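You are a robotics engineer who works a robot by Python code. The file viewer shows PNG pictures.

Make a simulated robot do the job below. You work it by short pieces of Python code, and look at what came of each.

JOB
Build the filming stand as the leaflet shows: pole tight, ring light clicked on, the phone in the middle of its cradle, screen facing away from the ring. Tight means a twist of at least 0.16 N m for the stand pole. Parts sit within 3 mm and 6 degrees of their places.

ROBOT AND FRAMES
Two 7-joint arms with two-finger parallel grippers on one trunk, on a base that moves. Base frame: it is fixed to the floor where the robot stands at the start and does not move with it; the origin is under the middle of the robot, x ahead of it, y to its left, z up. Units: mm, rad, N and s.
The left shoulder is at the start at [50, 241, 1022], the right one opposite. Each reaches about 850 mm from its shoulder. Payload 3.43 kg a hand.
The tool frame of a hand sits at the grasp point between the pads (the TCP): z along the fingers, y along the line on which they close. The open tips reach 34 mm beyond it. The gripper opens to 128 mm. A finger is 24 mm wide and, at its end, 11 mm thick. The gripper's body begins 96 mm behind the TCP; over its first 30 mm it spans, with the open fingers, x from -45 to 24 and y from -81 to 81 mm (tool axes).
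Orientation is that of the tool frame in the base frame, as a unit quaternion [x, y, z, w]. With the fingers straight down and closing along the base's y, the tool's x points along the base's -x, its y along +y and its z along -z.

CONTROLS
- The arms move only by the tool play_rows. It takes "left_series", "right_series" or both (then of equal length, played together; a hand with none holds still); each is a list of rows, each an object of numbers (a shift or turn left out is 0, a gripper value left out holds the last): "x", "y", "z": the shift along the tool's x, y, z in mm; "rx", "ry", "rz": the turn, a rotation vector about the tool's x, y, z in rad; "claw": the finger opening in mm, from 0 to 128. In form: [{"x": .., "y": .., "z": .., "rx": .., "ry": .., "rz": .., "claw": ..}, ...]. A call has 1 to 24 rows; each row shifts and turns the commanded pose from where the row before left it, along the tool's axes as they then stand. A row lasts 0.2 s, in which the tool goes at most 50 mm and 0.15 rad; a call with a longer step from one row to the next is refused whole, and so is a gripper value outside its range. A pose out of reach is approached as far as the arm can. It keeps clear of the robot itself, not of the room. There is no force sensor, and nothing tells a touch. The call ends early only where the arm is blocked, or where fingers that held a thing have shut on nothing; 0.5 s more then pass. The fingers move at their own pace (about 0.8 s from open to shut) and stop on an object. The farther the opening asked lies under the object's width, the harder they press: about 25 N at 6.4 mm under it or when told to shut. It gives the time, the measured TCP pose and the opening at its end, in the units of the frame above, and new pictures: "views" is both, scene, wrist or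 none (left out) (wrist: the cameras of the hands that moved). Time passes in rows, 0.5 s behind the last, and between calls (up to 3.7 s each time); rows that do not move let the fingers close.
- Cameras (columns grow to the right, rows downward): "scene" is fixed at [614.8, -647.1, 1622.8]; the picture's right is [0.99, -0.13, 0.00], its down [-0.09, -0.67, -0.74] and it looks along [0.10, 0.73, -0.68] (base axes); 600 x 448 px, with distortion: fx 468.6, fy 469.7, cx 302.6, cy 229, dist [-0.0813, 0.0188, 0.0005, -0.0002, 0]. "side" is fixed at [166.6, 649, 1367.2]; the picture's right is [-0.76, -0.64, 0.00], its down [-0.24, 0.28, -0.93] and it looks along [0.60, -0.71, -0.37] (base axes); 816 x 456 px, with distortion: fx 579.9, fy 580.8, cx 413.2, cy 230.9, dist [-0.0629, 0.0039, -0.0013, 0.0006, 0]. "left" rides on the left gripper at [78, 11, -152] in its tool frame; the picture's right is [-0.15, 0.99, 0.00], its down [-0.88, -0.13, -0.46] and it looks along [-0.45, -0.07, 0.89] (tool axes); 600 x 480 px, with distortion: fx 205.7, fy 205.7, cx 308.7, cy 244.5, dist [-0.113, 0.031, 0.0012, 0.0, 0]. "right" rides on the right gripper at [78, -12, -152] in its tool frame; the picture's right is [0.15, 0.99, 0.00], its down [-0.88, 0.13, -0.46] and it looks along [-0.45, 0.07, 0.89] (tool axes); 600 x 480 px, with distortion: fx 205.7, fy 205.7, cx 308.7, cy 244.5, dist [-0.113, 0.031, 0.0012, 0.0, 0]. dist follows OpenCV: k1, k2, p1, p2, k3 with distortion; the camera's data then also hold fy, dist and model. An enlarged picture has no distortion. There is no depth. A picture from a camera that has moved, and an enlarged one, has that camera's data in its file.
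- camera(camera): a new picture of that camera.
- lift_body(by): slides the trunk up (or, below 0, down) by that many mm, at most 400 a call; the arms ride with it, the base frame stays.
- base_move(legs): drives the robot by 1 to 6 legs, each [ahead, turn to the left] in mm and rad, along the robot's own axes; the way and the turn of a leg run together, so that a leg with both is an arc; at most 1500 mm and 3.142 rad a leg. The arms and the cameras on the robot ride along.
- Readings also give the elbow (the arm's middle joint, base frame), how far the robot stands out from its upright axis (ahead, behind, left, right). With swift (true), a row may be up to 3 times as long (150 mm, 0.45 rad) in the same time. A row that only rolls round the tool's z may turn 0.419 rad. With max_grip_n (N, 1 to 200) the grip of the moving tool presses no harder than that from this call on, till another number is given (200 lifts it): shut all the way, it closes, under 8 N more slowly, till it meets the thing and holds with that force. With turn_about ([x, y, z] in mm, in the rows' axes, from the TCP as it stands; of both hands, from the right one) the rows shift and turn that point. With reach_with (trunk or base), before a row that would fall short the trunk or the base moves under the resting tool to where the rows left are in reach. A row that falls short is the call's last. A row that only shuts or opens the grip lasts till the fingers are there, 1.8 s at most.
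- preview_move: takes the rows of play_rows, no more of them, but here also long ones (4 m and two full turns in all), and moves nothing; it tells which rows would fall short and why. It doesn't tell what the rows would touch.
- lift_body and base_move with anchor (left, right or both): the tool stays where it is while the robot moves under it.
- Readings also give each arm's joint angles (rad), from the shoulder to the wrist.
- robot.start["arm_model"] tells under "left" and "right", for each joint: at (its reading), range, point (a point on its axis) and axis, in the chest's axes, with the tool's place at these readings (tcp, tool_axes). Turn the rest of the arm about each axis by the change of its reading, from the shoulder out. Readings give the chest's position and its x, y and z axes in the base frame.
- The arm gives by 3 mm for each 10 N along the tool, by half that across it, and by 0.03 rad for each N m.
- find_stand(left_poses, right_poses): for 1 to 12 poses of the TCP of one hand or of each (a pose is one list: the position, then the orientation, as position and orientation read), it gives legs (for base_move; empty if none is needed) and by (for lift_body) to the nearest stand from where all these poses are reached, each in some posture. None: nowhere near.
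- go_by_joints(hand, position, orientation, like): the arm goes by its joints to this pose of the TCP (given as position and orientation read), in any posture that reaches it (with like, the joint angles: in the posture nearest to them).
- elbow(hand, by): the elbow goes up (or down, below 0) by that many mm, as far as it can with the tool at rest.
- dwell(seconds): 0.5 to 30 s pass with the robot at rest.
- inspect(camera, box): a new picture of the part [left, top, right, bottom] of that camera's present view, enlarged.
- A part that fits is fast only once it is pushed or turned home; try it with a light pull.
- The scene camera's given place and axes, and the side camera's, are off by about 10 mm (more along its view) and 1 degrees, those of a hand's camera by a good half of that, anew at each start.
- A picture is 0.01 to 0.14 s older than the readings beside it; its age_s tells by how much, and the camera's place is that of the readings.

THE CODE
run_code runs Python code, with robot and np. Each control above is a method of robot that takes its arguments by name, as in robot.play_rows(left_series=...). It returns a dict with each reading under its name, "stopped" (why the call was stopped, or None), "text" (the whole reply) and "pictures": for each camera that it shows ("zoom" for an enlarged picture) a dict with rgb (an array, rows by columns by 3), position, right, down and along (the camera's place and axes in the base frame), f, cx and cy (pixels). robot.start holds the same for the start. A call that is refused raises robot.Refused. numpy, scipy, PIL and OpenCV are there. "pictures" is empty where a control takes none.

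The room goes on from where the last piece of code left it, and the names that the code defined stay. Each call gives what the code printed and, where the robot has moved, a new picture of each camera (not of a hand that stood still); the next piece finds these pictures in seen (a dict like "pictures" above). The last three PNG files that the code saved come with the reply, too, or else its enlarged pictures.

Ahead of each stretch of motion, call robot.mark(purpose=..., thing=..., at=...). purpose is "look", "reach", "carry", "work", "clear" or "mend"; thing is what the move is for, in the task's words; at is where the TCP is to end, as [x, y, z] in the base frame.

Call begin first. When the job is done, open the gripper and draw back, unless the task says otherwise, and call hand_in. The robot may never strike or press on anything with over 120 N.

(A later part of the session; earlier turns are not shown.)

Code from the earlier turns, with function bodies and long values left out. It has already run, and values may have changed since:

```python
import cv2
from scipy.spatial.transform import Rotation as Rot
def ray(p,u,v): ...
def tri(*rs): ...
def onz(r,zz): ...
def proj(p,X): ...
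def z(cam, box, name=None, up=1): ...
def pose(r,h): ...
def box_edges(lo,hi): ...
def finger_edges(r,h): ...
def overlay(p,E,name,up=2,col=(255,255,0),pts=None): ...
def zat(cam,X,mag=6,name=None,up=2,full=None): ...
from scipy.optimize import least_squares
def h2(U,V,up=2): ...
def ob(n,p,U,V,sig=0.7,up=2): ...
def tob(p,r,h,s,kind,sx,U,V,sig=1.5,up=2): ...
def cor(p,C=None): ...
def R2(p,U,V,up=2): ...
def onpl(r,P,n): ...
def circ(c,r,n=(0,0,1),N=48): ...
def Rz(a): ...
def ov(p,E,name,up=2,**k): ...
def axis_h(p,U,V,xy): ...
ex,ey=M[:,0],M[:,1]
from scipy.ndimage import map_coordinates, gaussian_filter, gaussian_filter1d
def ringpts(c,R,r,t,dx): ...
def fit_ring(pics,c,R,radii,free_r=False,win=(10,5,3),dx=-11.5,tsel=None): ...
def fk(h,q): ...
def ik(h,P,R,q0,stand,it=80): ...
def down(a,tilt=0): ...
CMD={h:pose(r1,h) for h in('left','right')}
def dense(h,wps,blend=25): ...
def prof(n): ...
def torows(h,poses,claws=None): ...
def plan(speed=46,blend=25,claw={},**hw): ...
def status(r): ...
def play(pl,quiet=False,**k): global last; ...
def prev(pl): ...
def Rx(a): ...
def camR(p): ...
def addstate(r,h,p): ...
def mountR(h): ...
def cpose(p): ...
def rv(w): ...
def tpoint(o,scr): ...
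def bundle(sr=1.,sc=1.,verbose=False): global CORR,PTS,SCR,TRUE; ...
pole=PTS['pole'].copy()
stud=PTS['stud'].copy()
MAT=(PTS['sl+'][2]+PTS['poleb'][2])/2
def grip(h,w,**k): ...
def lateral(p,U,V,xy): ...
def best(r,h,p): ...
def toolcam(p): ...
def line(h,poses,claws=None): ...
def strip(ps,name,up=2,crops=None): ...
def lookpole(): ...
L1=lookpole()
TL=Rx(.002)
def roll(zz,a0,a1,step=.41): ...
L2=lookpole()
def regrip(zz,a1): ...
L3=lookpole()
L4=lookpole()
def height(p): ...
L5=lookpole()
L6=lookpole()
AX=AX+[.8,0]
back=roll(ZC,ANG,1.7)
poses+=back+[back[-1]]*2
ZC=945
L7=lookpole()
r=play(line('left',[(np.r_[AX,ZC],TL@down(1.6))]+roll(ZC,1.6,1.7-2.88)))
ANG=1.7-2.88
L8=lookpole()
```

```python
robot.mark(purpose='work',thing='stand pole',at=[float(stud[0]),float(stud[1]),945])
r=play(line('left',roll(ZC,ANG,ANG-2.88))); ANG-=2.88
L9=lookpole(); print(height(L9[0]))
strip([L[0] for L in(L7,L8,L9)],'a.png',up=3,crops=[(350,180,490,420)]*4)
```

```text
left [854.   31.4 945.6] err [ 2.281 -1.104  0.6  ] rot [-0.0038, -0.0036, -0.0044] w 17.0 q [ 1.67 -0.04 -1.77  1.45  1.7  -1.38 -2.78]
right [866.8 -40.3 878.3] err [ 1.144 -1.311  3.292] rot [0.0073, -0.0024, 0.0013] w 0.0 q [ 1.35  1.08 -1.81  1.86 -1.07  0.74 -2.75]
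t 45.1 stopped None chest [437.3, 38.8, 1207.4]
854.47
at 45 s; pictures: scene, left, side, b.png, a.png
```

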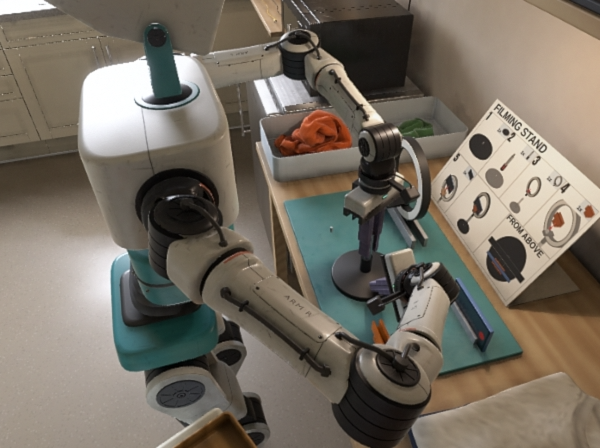

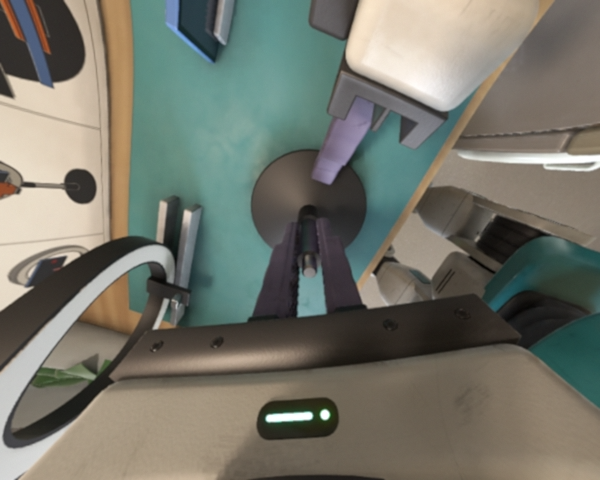

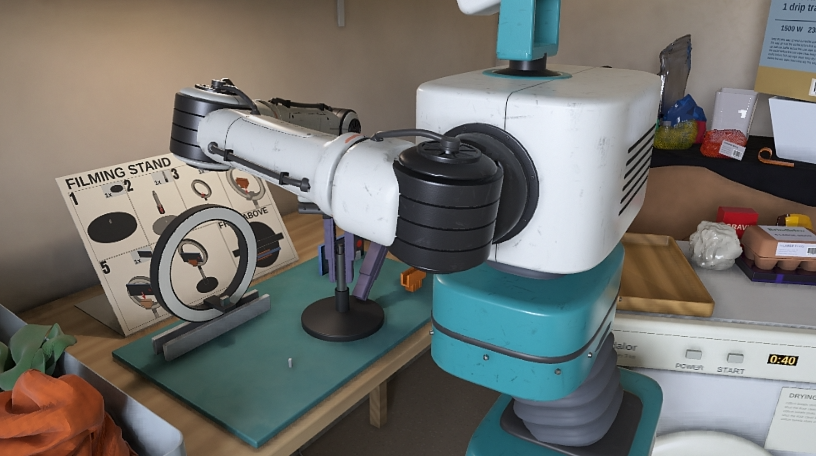

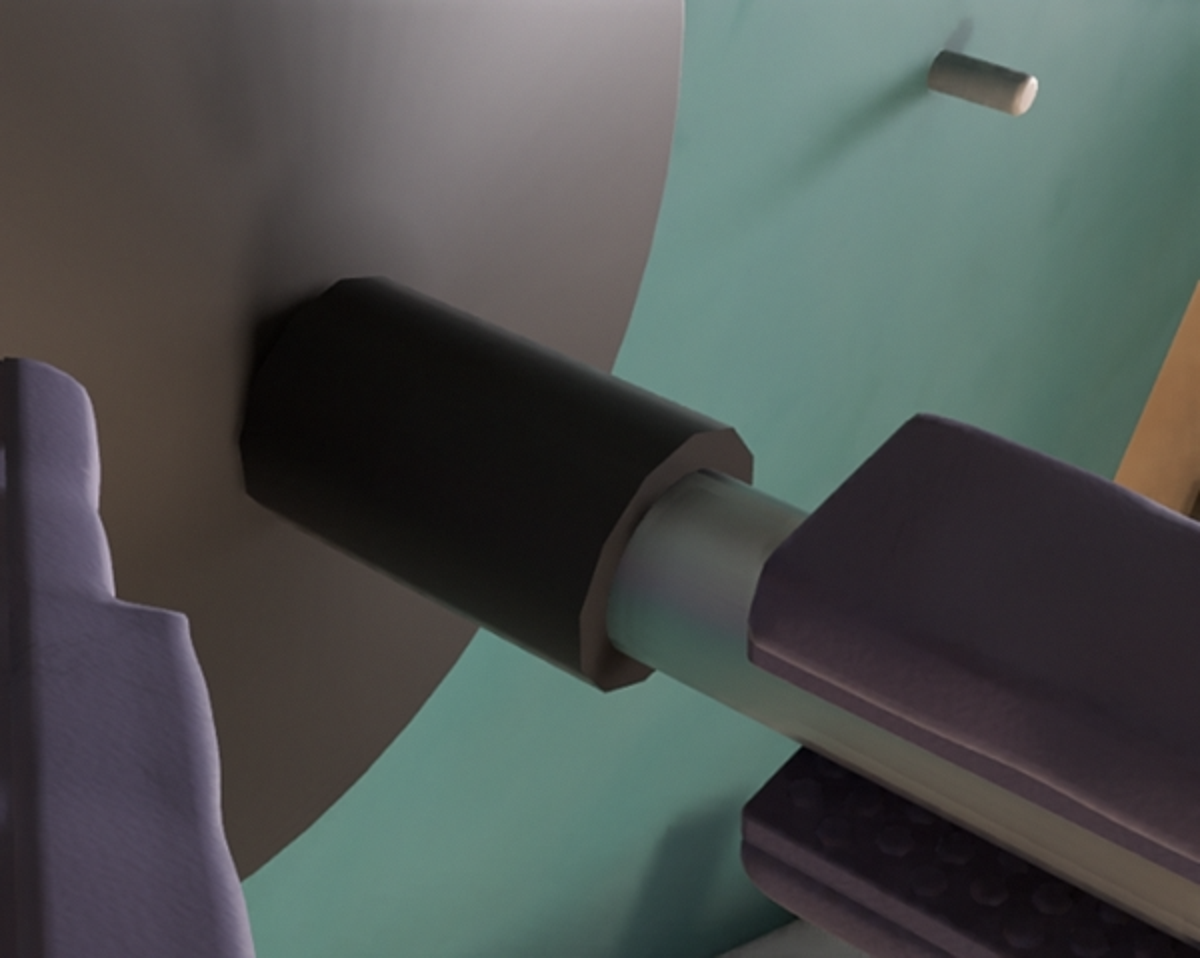

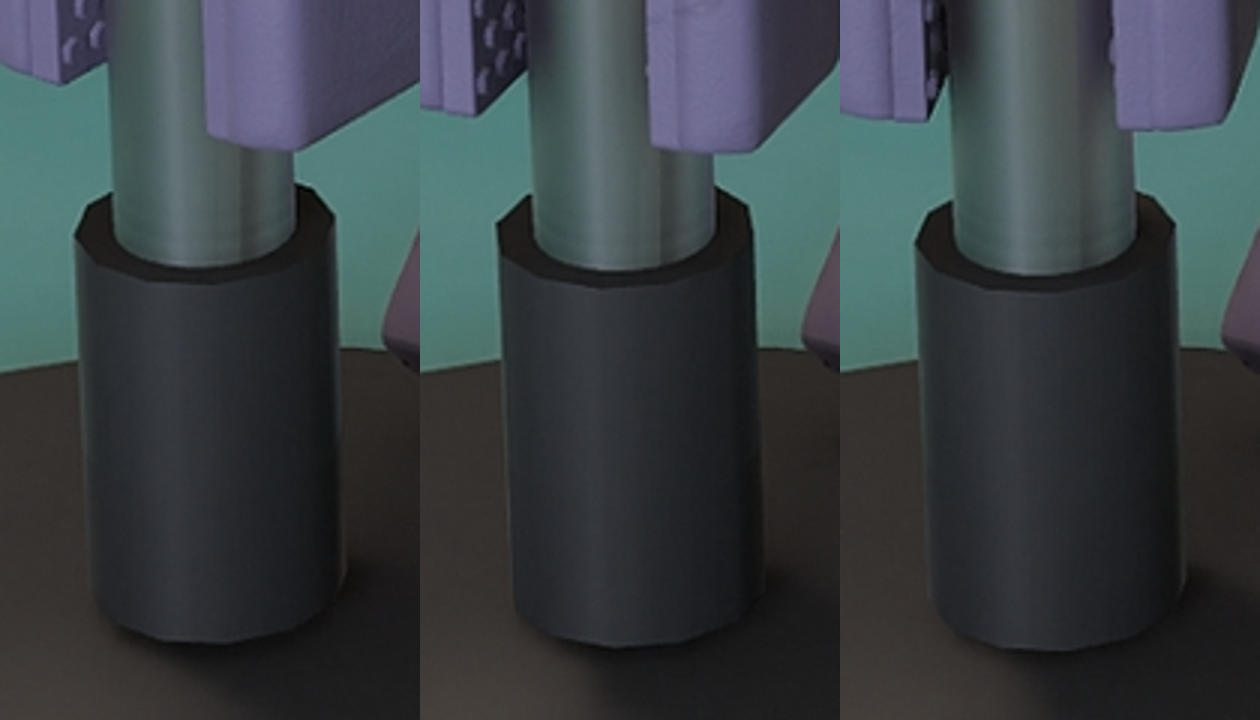

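```python
robot.mark(purpose='work',thing='stand pole',at=[float(stud[0]),float(stud[1]),944])
r=regrip(ZC,1.7); status(r); ANG=1.7; ZC=944
L10=lookpole(); print(height(L10[0]))
r=play(line('left',[(np.r_[AX,ZC],TL@down(1.6))]+roll(ZC,1.6,1.7-2.356))); ANG=1.7-2.356
L11=lookpole(); print(height(L11[0]))
strip([L[0] for L in(L9,L10,L11)],'a.png',up=3,crops=[(350,180,490,420)]*4)
```

```text
left [852.6  31.1 945.4] err [ 0.881 -1.404  0.4  ] rot [-0.0031, -0.0043, -0.0004] w 17.2 q [ 2.02 -0.19 -2.17  1.45  2.19 -1.02  2.84]
right [866.9 -40.2 878.3] err [ 1.244 -1.211  3.292] rot [0.0073, -0.0024, 0.0013] w 0.0 q [ 1.35  1.08 -1.81  1.86 -1.07  0.74 -2.75]
t 49.7 stopped None chest [435.3, 39.4, 1206.8]
854.48
left [851.1  34.  944.5] err [-0.619  1.496  0.5  ] rot [-0.002, -0.0, 0.0068] w 16.9 q [ 1.82 -0.08 -1.94  1.45  1.88 -1.23  0.6 ]
right [866.8 -40.2 878.3] err [ 1.144 -1.211  3.292] rot [0.0069, -0.0062, -0.0003] w 0.0 q [ 1.35  1.08 -1.81  1.86 -1.07  0.74 -2.75]
t 51.6 stopped None chest [434.7, 38.5, 1207.1]
854.17
at 52 s; pictures: scene, left, side, b.png, a.png
```

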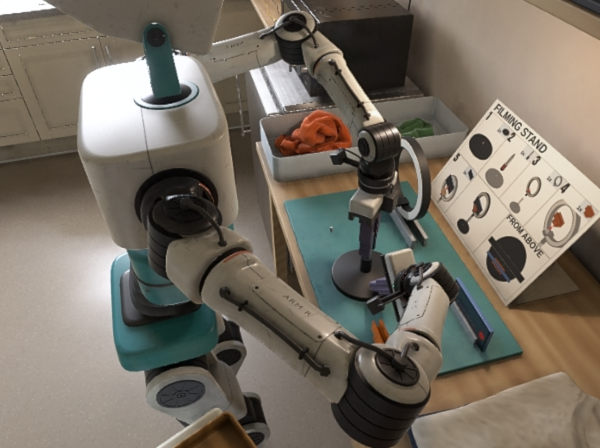

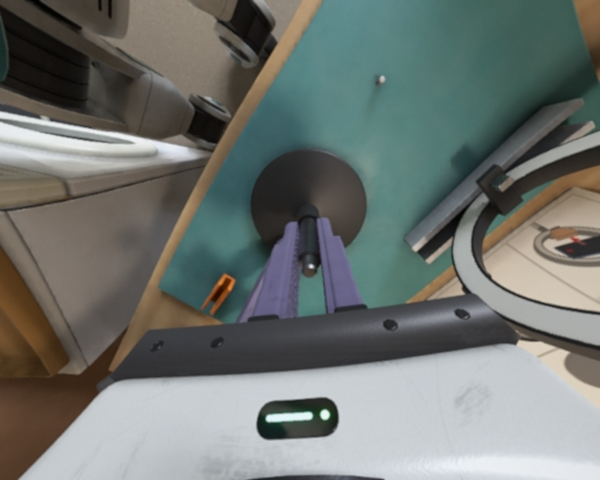

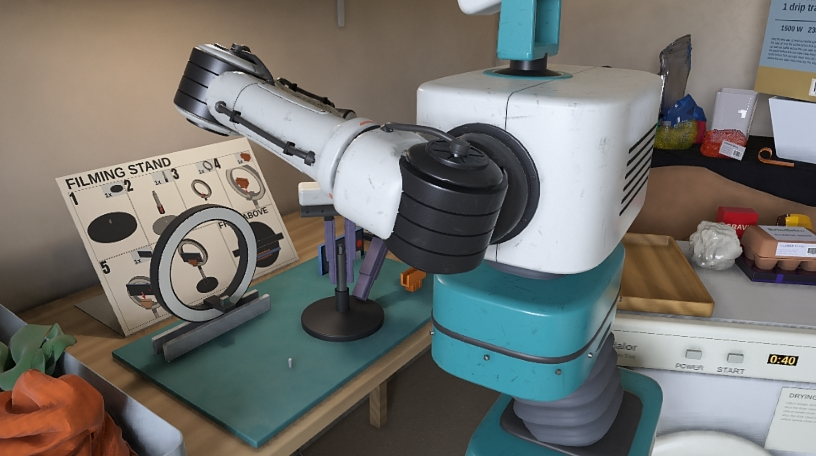

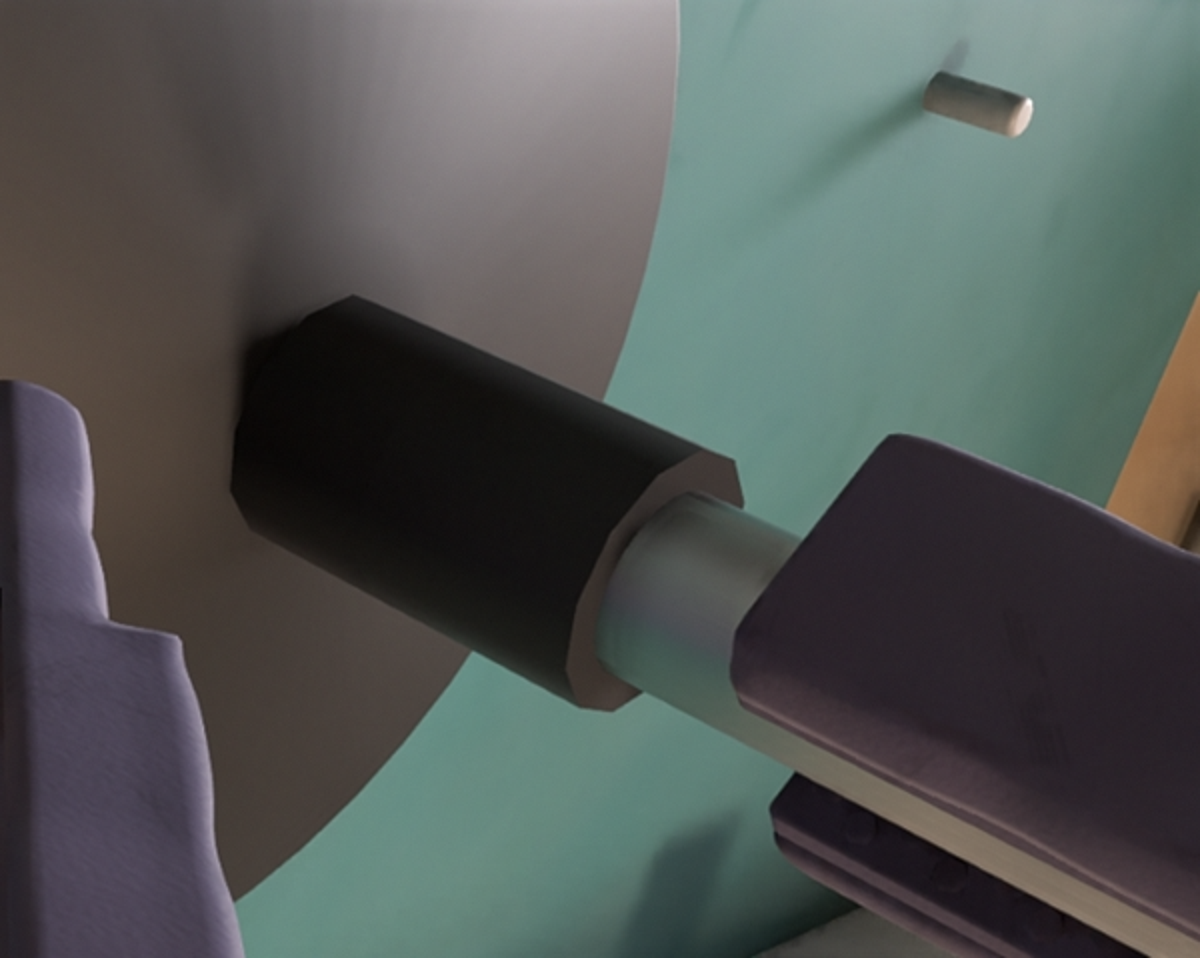

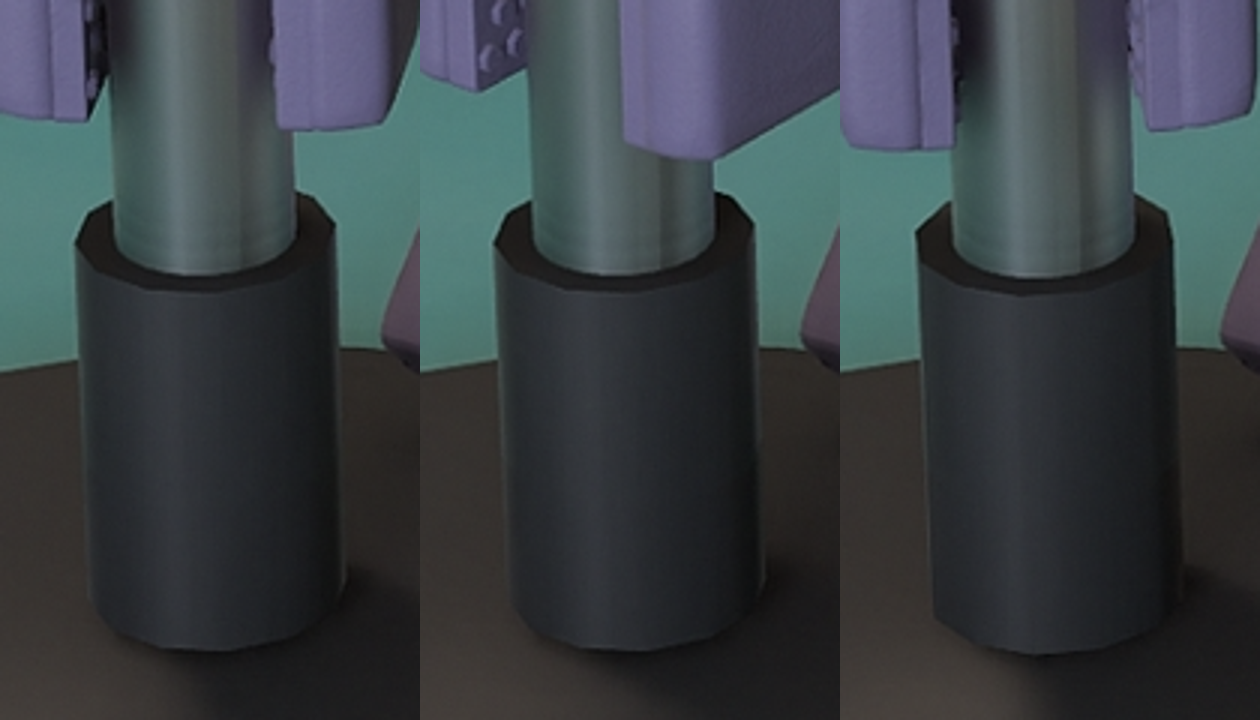

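```python
robot.mark(purpose='work',thing='stand pole',at=[float(stud[0]),float(stud[1]),944])
r=play(line('left',roll(ZC,ANG,ANG-1.833,.31))); ANG-=1.833
L12=lookpole(); print(height(L12[0]))
strip([L[0] for L in(L10,L11,L12)],'a.png',up=3,crops=[(350,180,490,420)]*4)
```

```text
left [850.   33.2 945.4] err [-1.719  0.696  1.4  ] rot [-0.0045, 0.0012, 0.0055] w 17.5 q [ 1.71 -0.04 -1.82  1.45  1.75 -1.34 -1.2 ]
right [866.9 -40.2 878.3] err [ 1.244 -1.211  3.292] rot [0.0066, -0.0025, 0.0011] w 0.0 q [ 1.35  1.08 -1.81  1.86 -1.07  0.74 -2.75]
t 53.2 stopped None chest [435.0, 38.3, 1206.7]
853.95
at 53 s; pictures: scene, left, side, b.png, a.png
```

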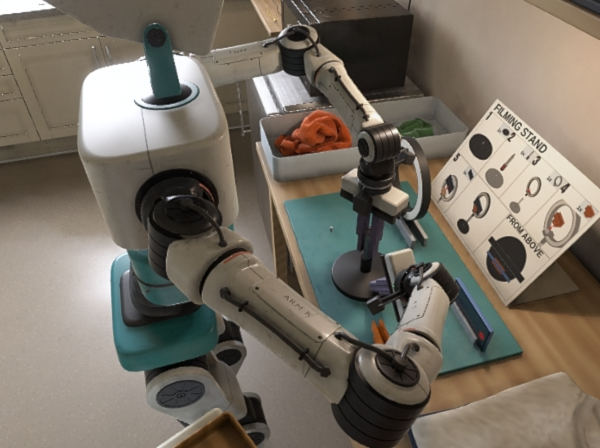

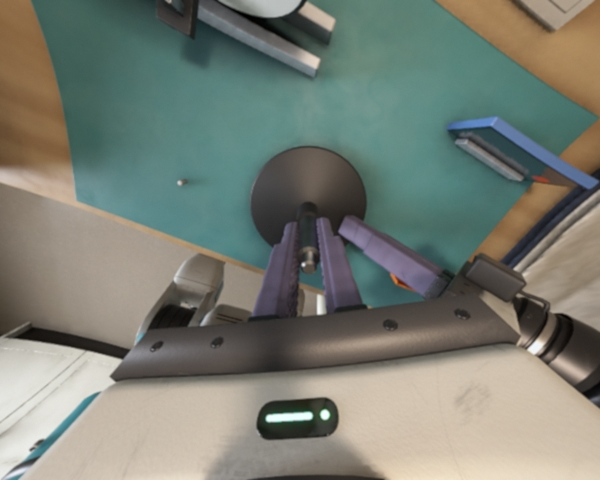

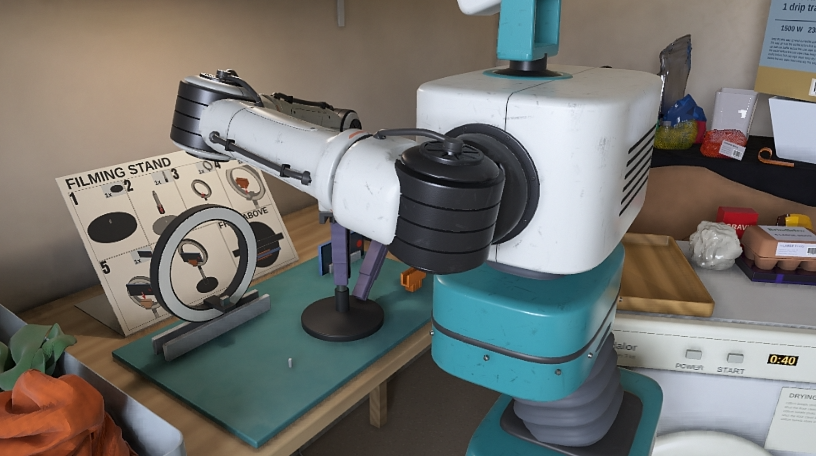

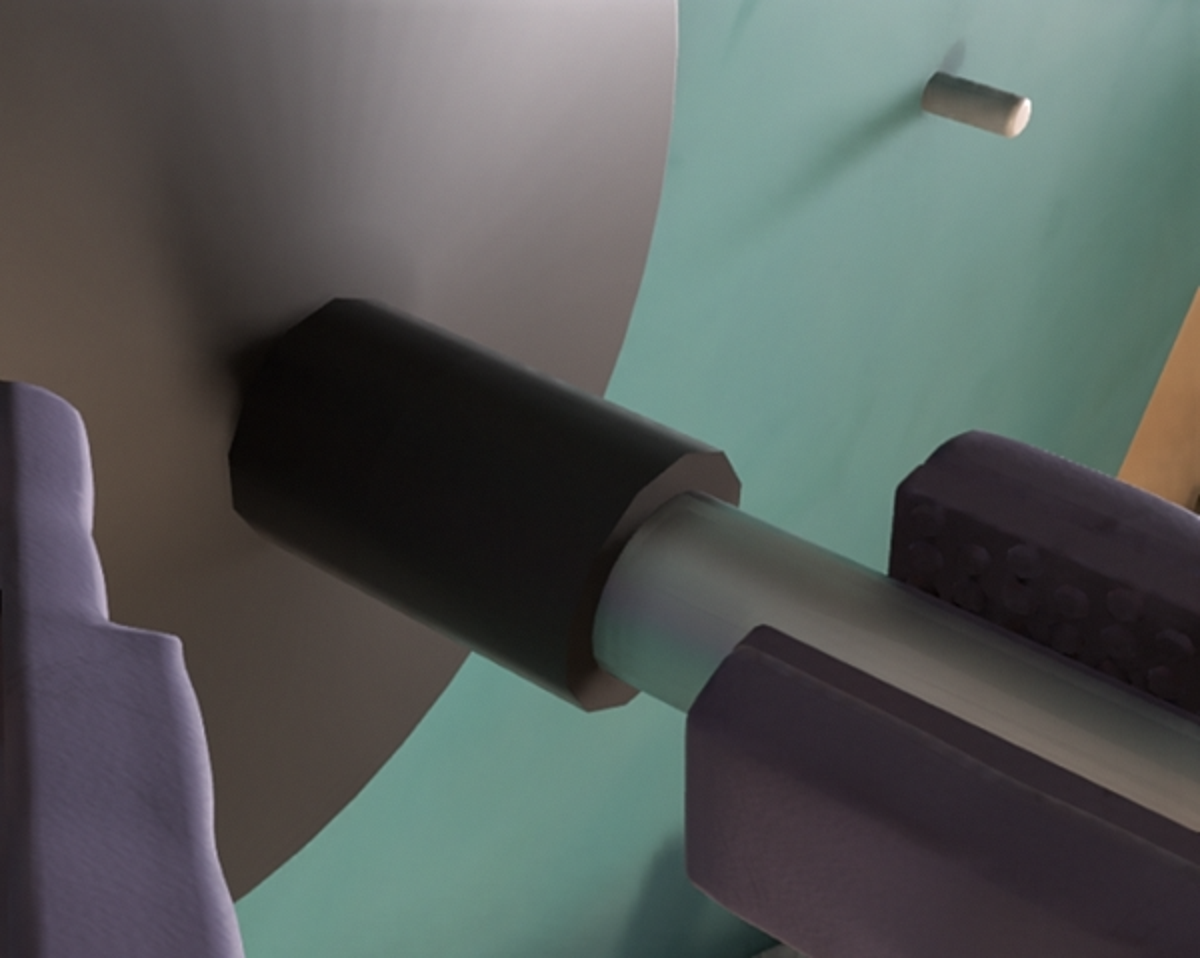

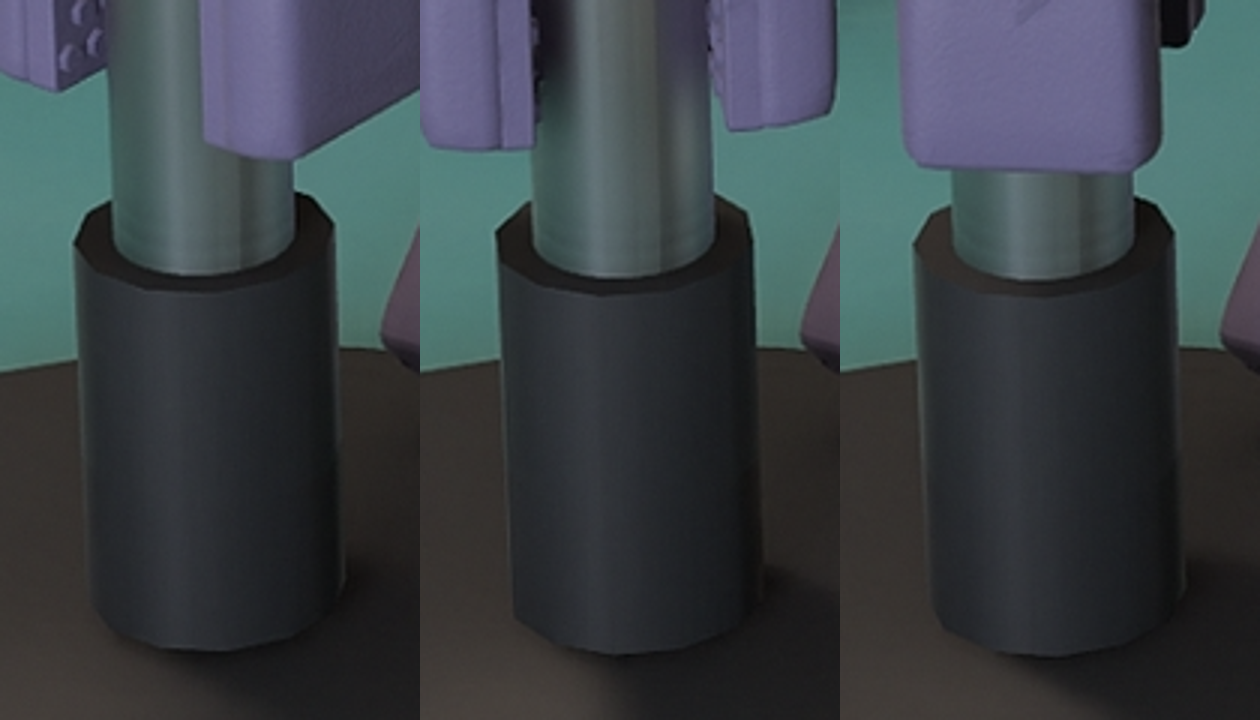

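```python
robot.mark(purpose='work',thing='stand pole',at=[float(stud[0]),float(stud[1]),944])
r=play(line('left',roll(ZC,ANG,ANG-.785,.2))); ANG-=.785
L13=lookpole(); print(height(L13[0]))
strip([L[0] for L in(L11,L12,L13)],'a.png',up=3,crops=[(350,180,490,420)]*4)
strip([L[1] for L in(L12,L13)],'b.png',up=2.5,crops=[(90,120,420,380)]*4)
```

```text
left [853.   32.2 944.8] err [ 1.281 -0.304  0.8  ] rot [-0.0003, -0.0041, 0.0043] w 17.6 q [ 1.68 -0.04 -1.78  1.45  1.7  -1.37 -1.98]
right [867.  -40.2 878.3] err [ 1.344 -1.211  3.292] rot [0.0066, -0.0025, 0.0011] w 0.0 q [ 1.35  1.08 -1.81  1.86 -1.07  0.74 -2.75]
t 54.4 stopped None chest [436.3, 39.4, 1207.5]
853.94
at 54 s; pictures: scene, left, side, a.png, b.png
```

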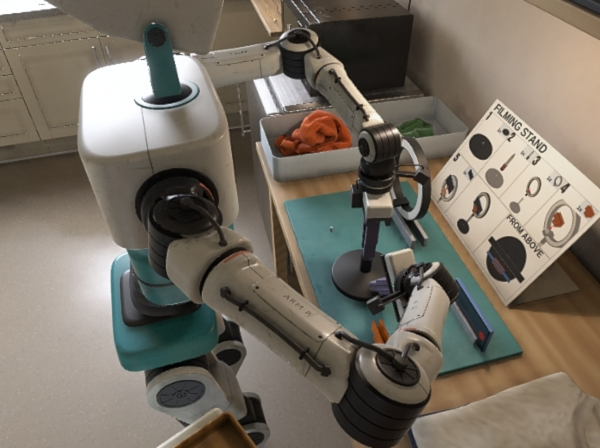

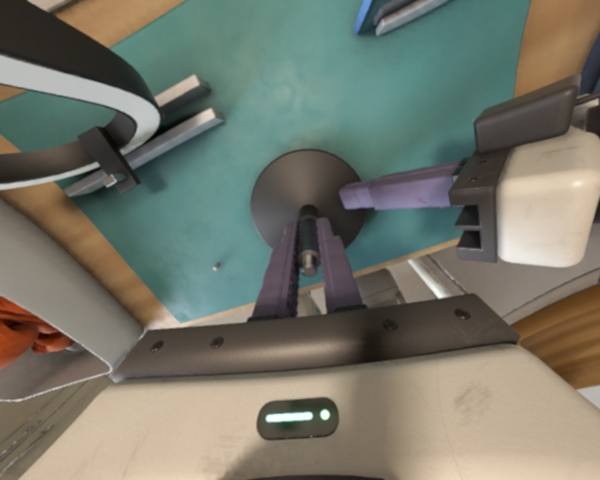

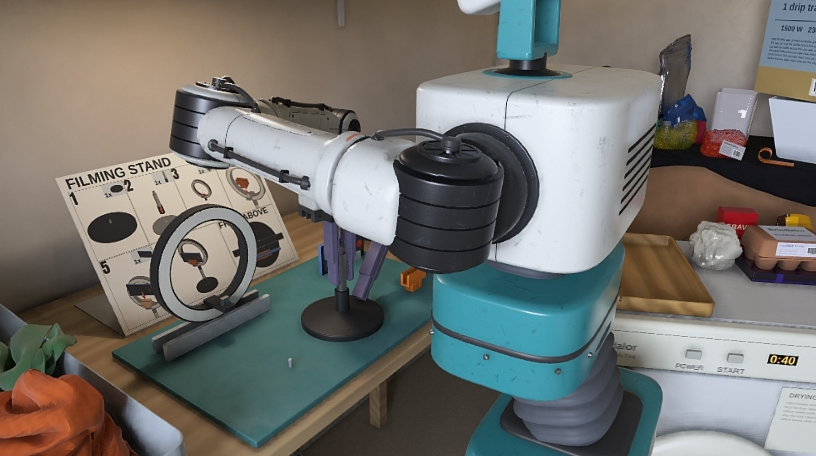

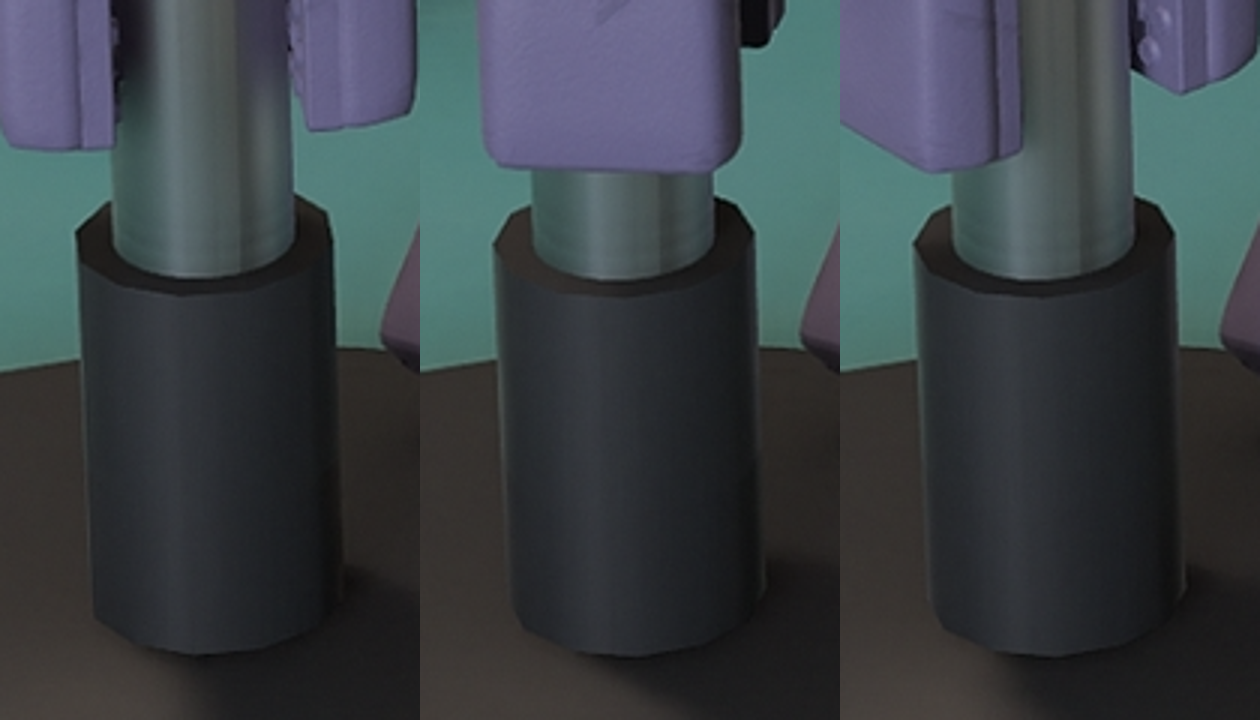

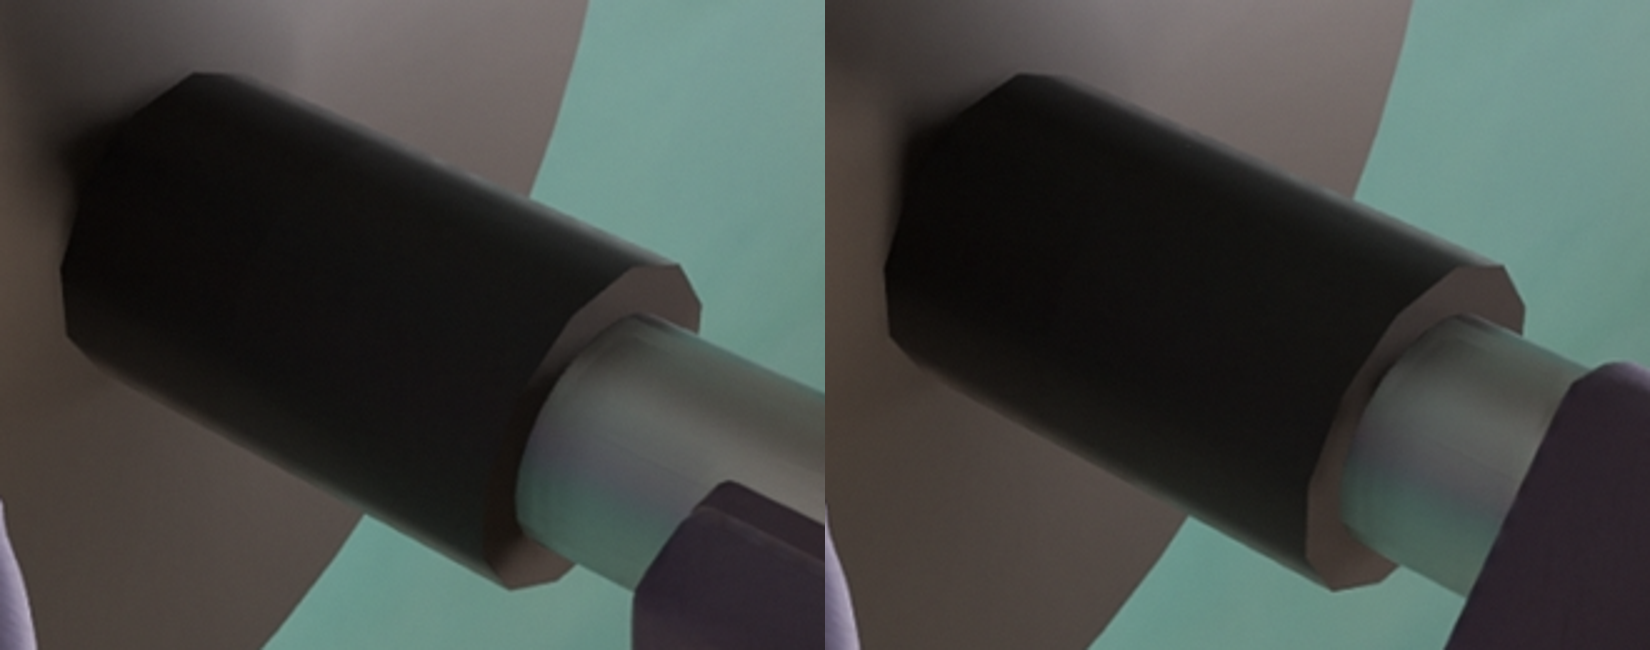

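```python
def snap(cam,boxes): 
    out=[]
    for b in boxes:
        p=z(cam,b);p['cam']=cam;out.append(p)
    return out
def camshift(A,B,zplane):
    # small camera motion between two sets of enlargements of things near the mat
    X=[];U=[];Q=[]
    for a,b in zip(A,B):
        ga,gb=[cv2.cvtColor(p['rgb'],cv2.COLOR_RGB2GRAY) for p in(a,b)]
        gb=np.clip((gb-gb.mean())/gb.std()*ga.std()+ga.mean(),0,255).astype(np.uint8)
        p0=cv2.goodFeaturesToTrack(cv2.GaussianBlur(ga,(0,0),1.5),25,.08,15,blockSize=9)
        p1,ok,_=cv2.calcOpticalFlowPyrLK(ga,gb,p0,None,winSize=(31,31))
        print(len(p0),np.median((p1-p0)[:,0],0))
        for u0,u1,k in zip(p0[:,0],p1[:,0],ok[:,0]):
            if k: X.append(onz(ray(a,*u0),zplane));U.append(u1);Q.append(a)
    P,R=cpose(A[0])
    def res(x): return np.concatenate([proj(q,P+rv(x[3:]).T@(Y-P-x[:3]))[0]-u for Y,u,q in zip(X,U,Q)]+[x[:3]/1.])
    s=least_squares(res,np.zeros(6),loss='soft_l1',f_scale=.3,x_scale=[1,1,1,.003,.003,.003]); print('shift',s.x[:3],'rot',s.x[3:].round(4).tolist(),'med',np.median(abs(s.fun)))
BX=[[130,60,250,150],[50,120,170,215],[150,245,250,325],[340,0,450,60]]
Ba=snap('left',BX); Sa=zat('scene',[*stud[:2],1060],mag=4)
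robot.mark(purpose='work',thing='stand pole',at=[float(stud[0]),float(stud[1]),944])
r=grip('left',38)
Bb=snap('left',BX); Sb=zat('scene',[*stud[:2],1060],mag=4)
camshift(Ba,Bb,860)
L14=lookpole(); print(height(L14[0]))
strip([L[1] for L in(L13,L14)],'b.png',up=2.5,crops=[(90,120,420,380)]*4)
strip([Sa,Sb],'a.png',up=1.3)
```

```text
left [852.4  30.8 944. ] err [ 0.681 -1.704  0.   ] rot [-0.0003, -0.0041, 0.0023] w 38.2 q [ 1.68 -0.04 -1.78  1.45  1.7  -1.37 -1.98]
right [867.  -40.3 878.3] err [ 1.344 -1.311  3.292] rot [0.0066, -0.0025, 0.0011] w 0.0 q [ 1.35  1.08 -1.81  1.86 -1.07  0.74 -2.75]
t 55.1 stopped None chest [436.4, 39.1, 1207.4]
19 [-14.824  12.978]
16 [-7.698 14.141]
5 [-0.218  8.926]
5 [-22.51  -12.428]
shift [-0.514 -1.876 -1.258] rot [0.0016, -0.0002, -0.0143] med 0.9766723408762346
853.93
at 55 s; pictures: scene, left, side, b.png, a.png
```

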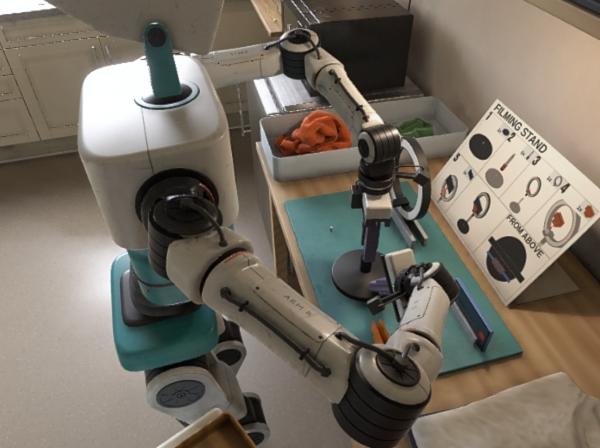

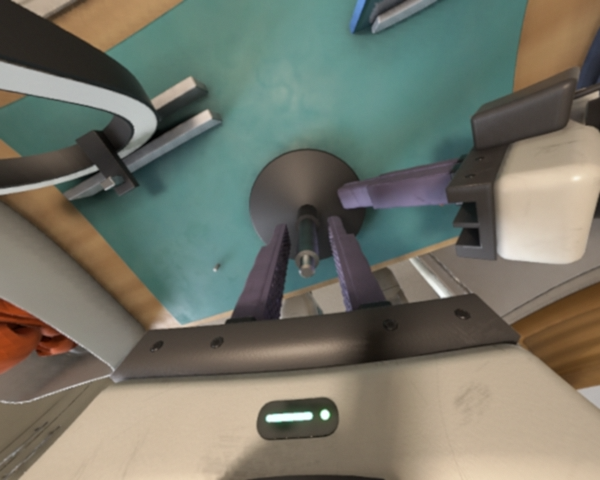

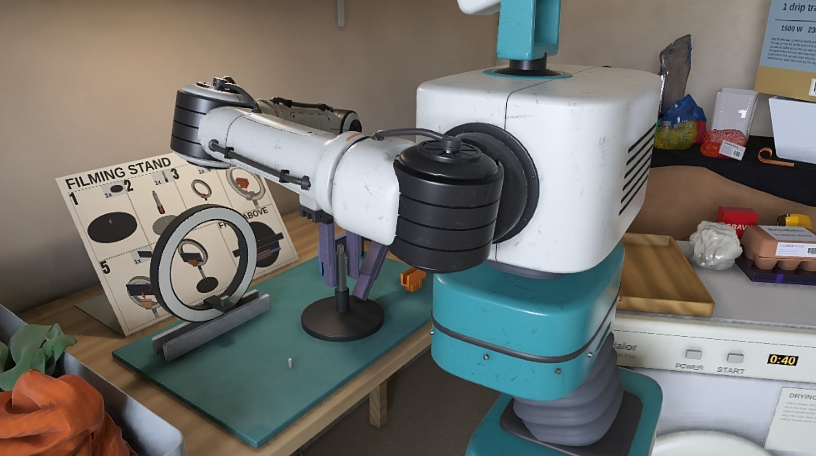

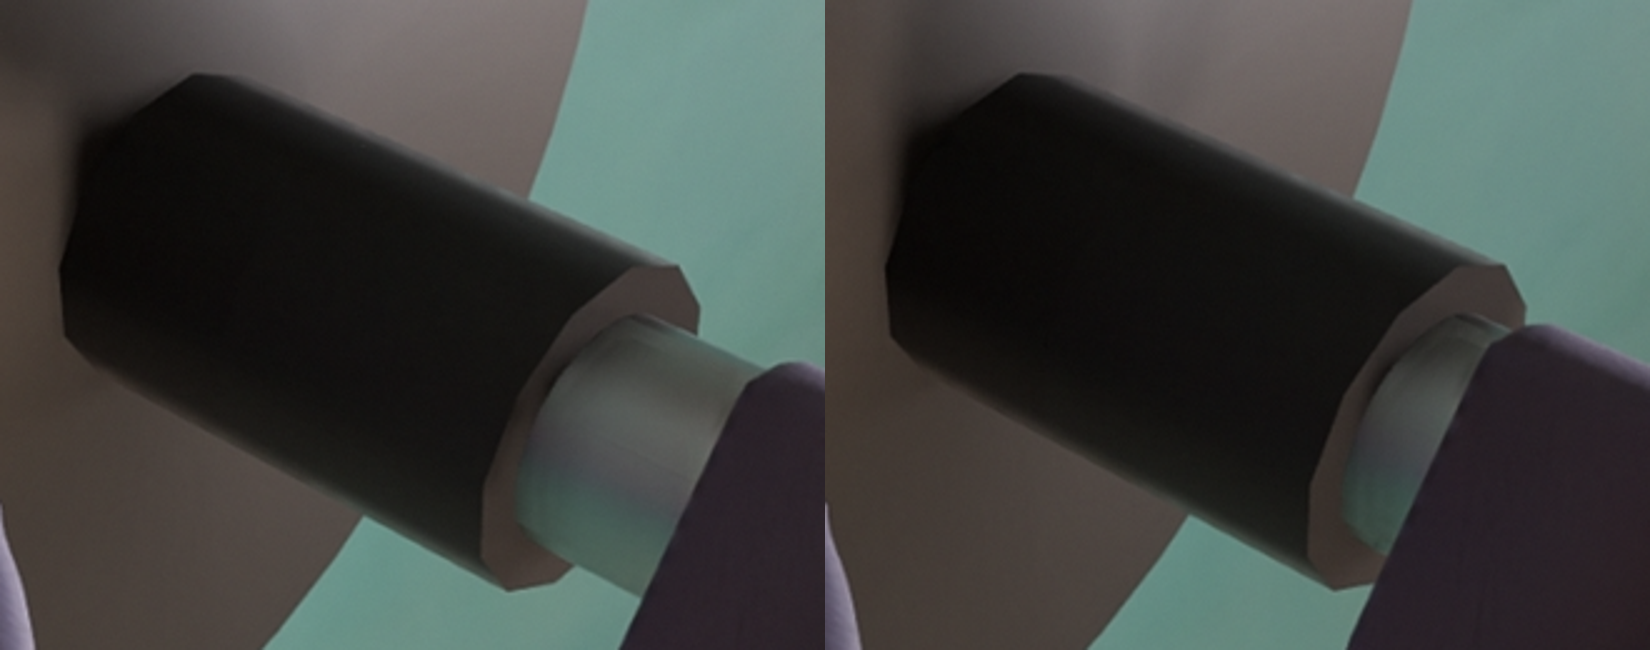

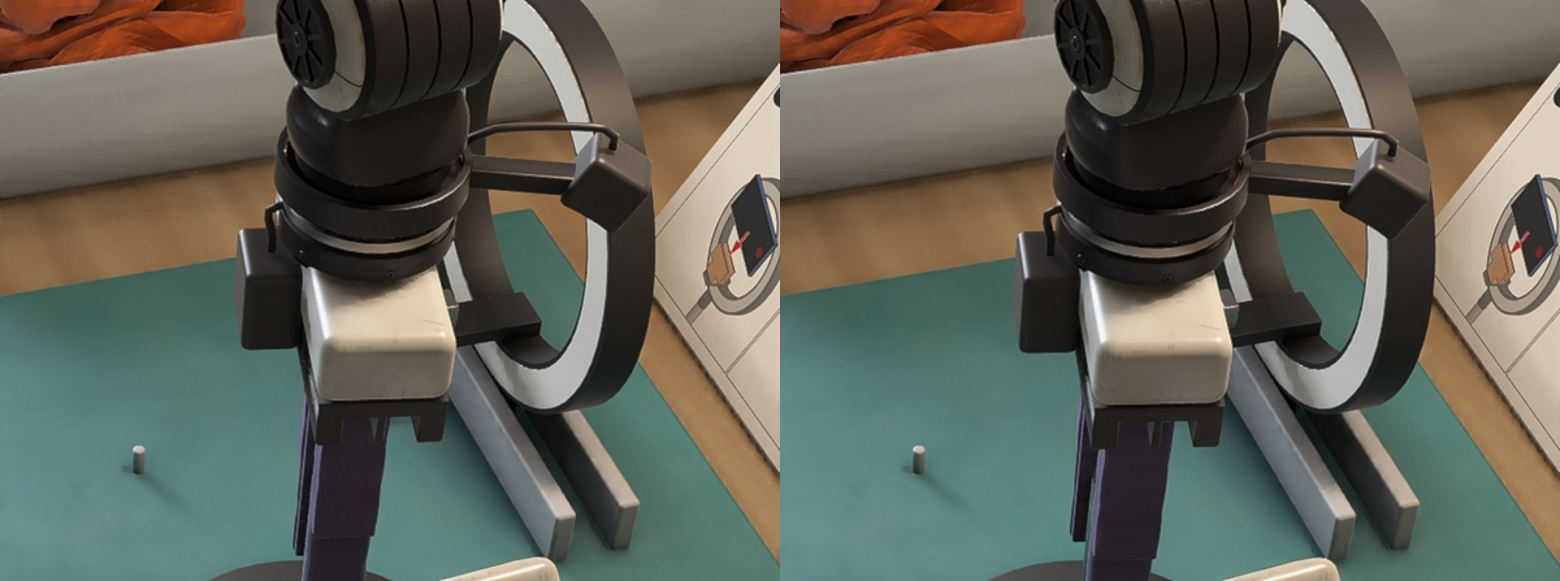

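```python
print('cam data',Rot.from_matrix(camR(Bb[0])@camR(Ba[0]).T).as_rotvec().round(4).tolist(),cpose(Bb[0])[0]-cpose(Ba[0])[0])
rc0=(PTS['brB+']+PTS['brB-'])/2-10*ex
known=[PTS['peg'],PTS['brF-'],PTS['brF+'],PTS['brB-'],PTS['brB+'],np.r_[pole[:2],MAT+14],PTS['phB+']]
known+=[np.r_[(rc0+dx*ex+dy*ey)[:2],MAT+27] for dx,dy in((-16,-100),(16,-100),(-16,100))]
rowsX=[];ims=[]
for a,b in zip(Ba,Bb):
    ga,gb=[cv2.cvtColor(p['rgb'],cv2.COLOR_RGB2GRAY).astype(np.float32) for p in(a,b)]
    for Y in known:
        u,v=proj(cor(a),Y)[0].round().astype(int); w=22;s=26
        if min(u,v)<w+s or u>ga.shape[1]-w-s or v>ga.shape[0]-w-s: continue
        m=cv2.matchTemplate(gb[v-w-s:v+w+s+1,u-w-s:u+w+s+1],ga[v-w:v+w+1,u-w:u+w+1],cv2.TM_CCOEFF_NORMED)
        mm=cv2.resize(m,None,fx=10,fy=10,interpolation=cv2.INTER_LANCZOS4); j,i=np.unravel_index(mm.argmax(),mm.shape); d=np.array([(i+.5)/10-.5-s,(j+.5)/10-.5-s])
        print(Y.round(),(u,v),d,m.max().round(3)); rowsX.append((cor(a),Y,d))
P,R=cpose(Ba[0])
def res(x): return np.concatenate([proj(q,P+rv(x[3:]).T@(Y-P-x[:3]))[0]-proj(q,Y)[0]-d for q,Y,d in rowsX])
s=least_squares(res,np.zeros(6),x_scale=[1,1,1,.003,.003,.003]); print('shift',s.x[:3],'rot',s.x[3:].round(4).tolist(),'med',np.median(abs(s.fun)),np.sqrt(np.diag(np.linalg.inv(s.jac.T@s.jac)))[3:].round(4).tolist())
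```

```text
cam data [-0.0012, -0.0011, -0.0029] [-0.377  0.942 -0.004]
[985. 107. 859.] (np.int64(381), np.int64(312)) [-13.85   7.05] 0.996
[1017.  110.  859.] (np.int64(289), np.int64(142)) [-13.15   6.85] 0.996
[956. 204. 908.] (np.int64(284), np.int64(311)) [-7.65 14.05] 0.988
[945. 191. 894.] (np.int64(425), np.int64(331)) [-7.75 12.15] 0.993
[943. 215. 894.] (np.int64(346), np.int64(369)) [-6.25 12.95] 0.982
[1002.  197.  894.] (np.int64(207), np.int64(54)) [-10.85  16.55] 0.987
[1000.  221.  894.] (np.int64(121), np.int64(103)) [-8.85 18.05] 0.994
[965. 306. 859.] (np.int64(115), np.int64(355)) [-1.05 16.95] 0.997
[806. 190. 846.] (np.int64(404), np.int64(140)) [-0.25  7.25] 0.994
[1019.  -62.  833.] (np.int64(73), np.int64(241)) [-22.35  -9.35] 0.971
shift [-0.875 -0.985 -0.742] rot [-0.0014, -0.0015, -0.0161] med 0.4997477109365427 [0.0014, 0.0018, 0.0008]
at 55 s; pictures: none, as the robot has not moved
```

```python
AX=AX+[.8,1.1]; ZC=904
robot.mark(purpose='work',thing='stand pole',at=[float(stud[0]),float(stud[1]),ZC])
ps=[(np.r_[AX,zz],TL@down(ANG)) for zz in(934,918,908,ZC,ZC,ZC)]
r=play(line('left',ps,[None]*5+[0]))
L15=lookpole()
r=play(line('left',roll(ZC,ANG,ANG-.70,.14))); ANG-=.70
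L16=lookpole()
strip([L[0] for L in(L14,L15,L16)],'a.png',up=2.5,crops=[(310,180,530,420)]*4)
strip([L[1] for L in(L14,L15,L16)],'b.png',up=1.7,crops=[(90,100,420,400)]*4)
```

```text
left [854.8  32.5 904.9] err [ 2.281 -1.104  0.9  ] rot [-0.0003, -0.0041, 0.0043] w 25.0 q [ 1.63 -0.06 -1.85  1.43  1.67 -1.3  -1.98]
right [867.  -40.2 878.3] err [ 1.344 -1.211  3.292] rot [0.0066, -0.0025, 0.0011] w 0.0 q [ 1.36  1.08 -1.81  1.86 -1.07  0.74 -2.75]
t 56.7 stopped None chest [435.1, 39.9, 1205.1]
left [853.5  30.9 904.4] err [ 0.981 -2.704  0.4  ] rot [-0.0081, -0.0039, 0.0053] w 25.0 q [ 1.6  -0.05 -1.82  1.43  1.63 -1.32 -2.68]
right [867.  -40.3 878.3] err [ 1.344 -1.311  3.292] rot [0.0093, -0.0041, 0.0005] w 0.0 q [ 1.35  1.08 -1.81  1.86 -1.07  0.74 -2.75]
t 58.3 stopped None chest [435.2, 38.5, 1207.4]
at 58 s; pictures: scene, left, side, a.png, b.png
```

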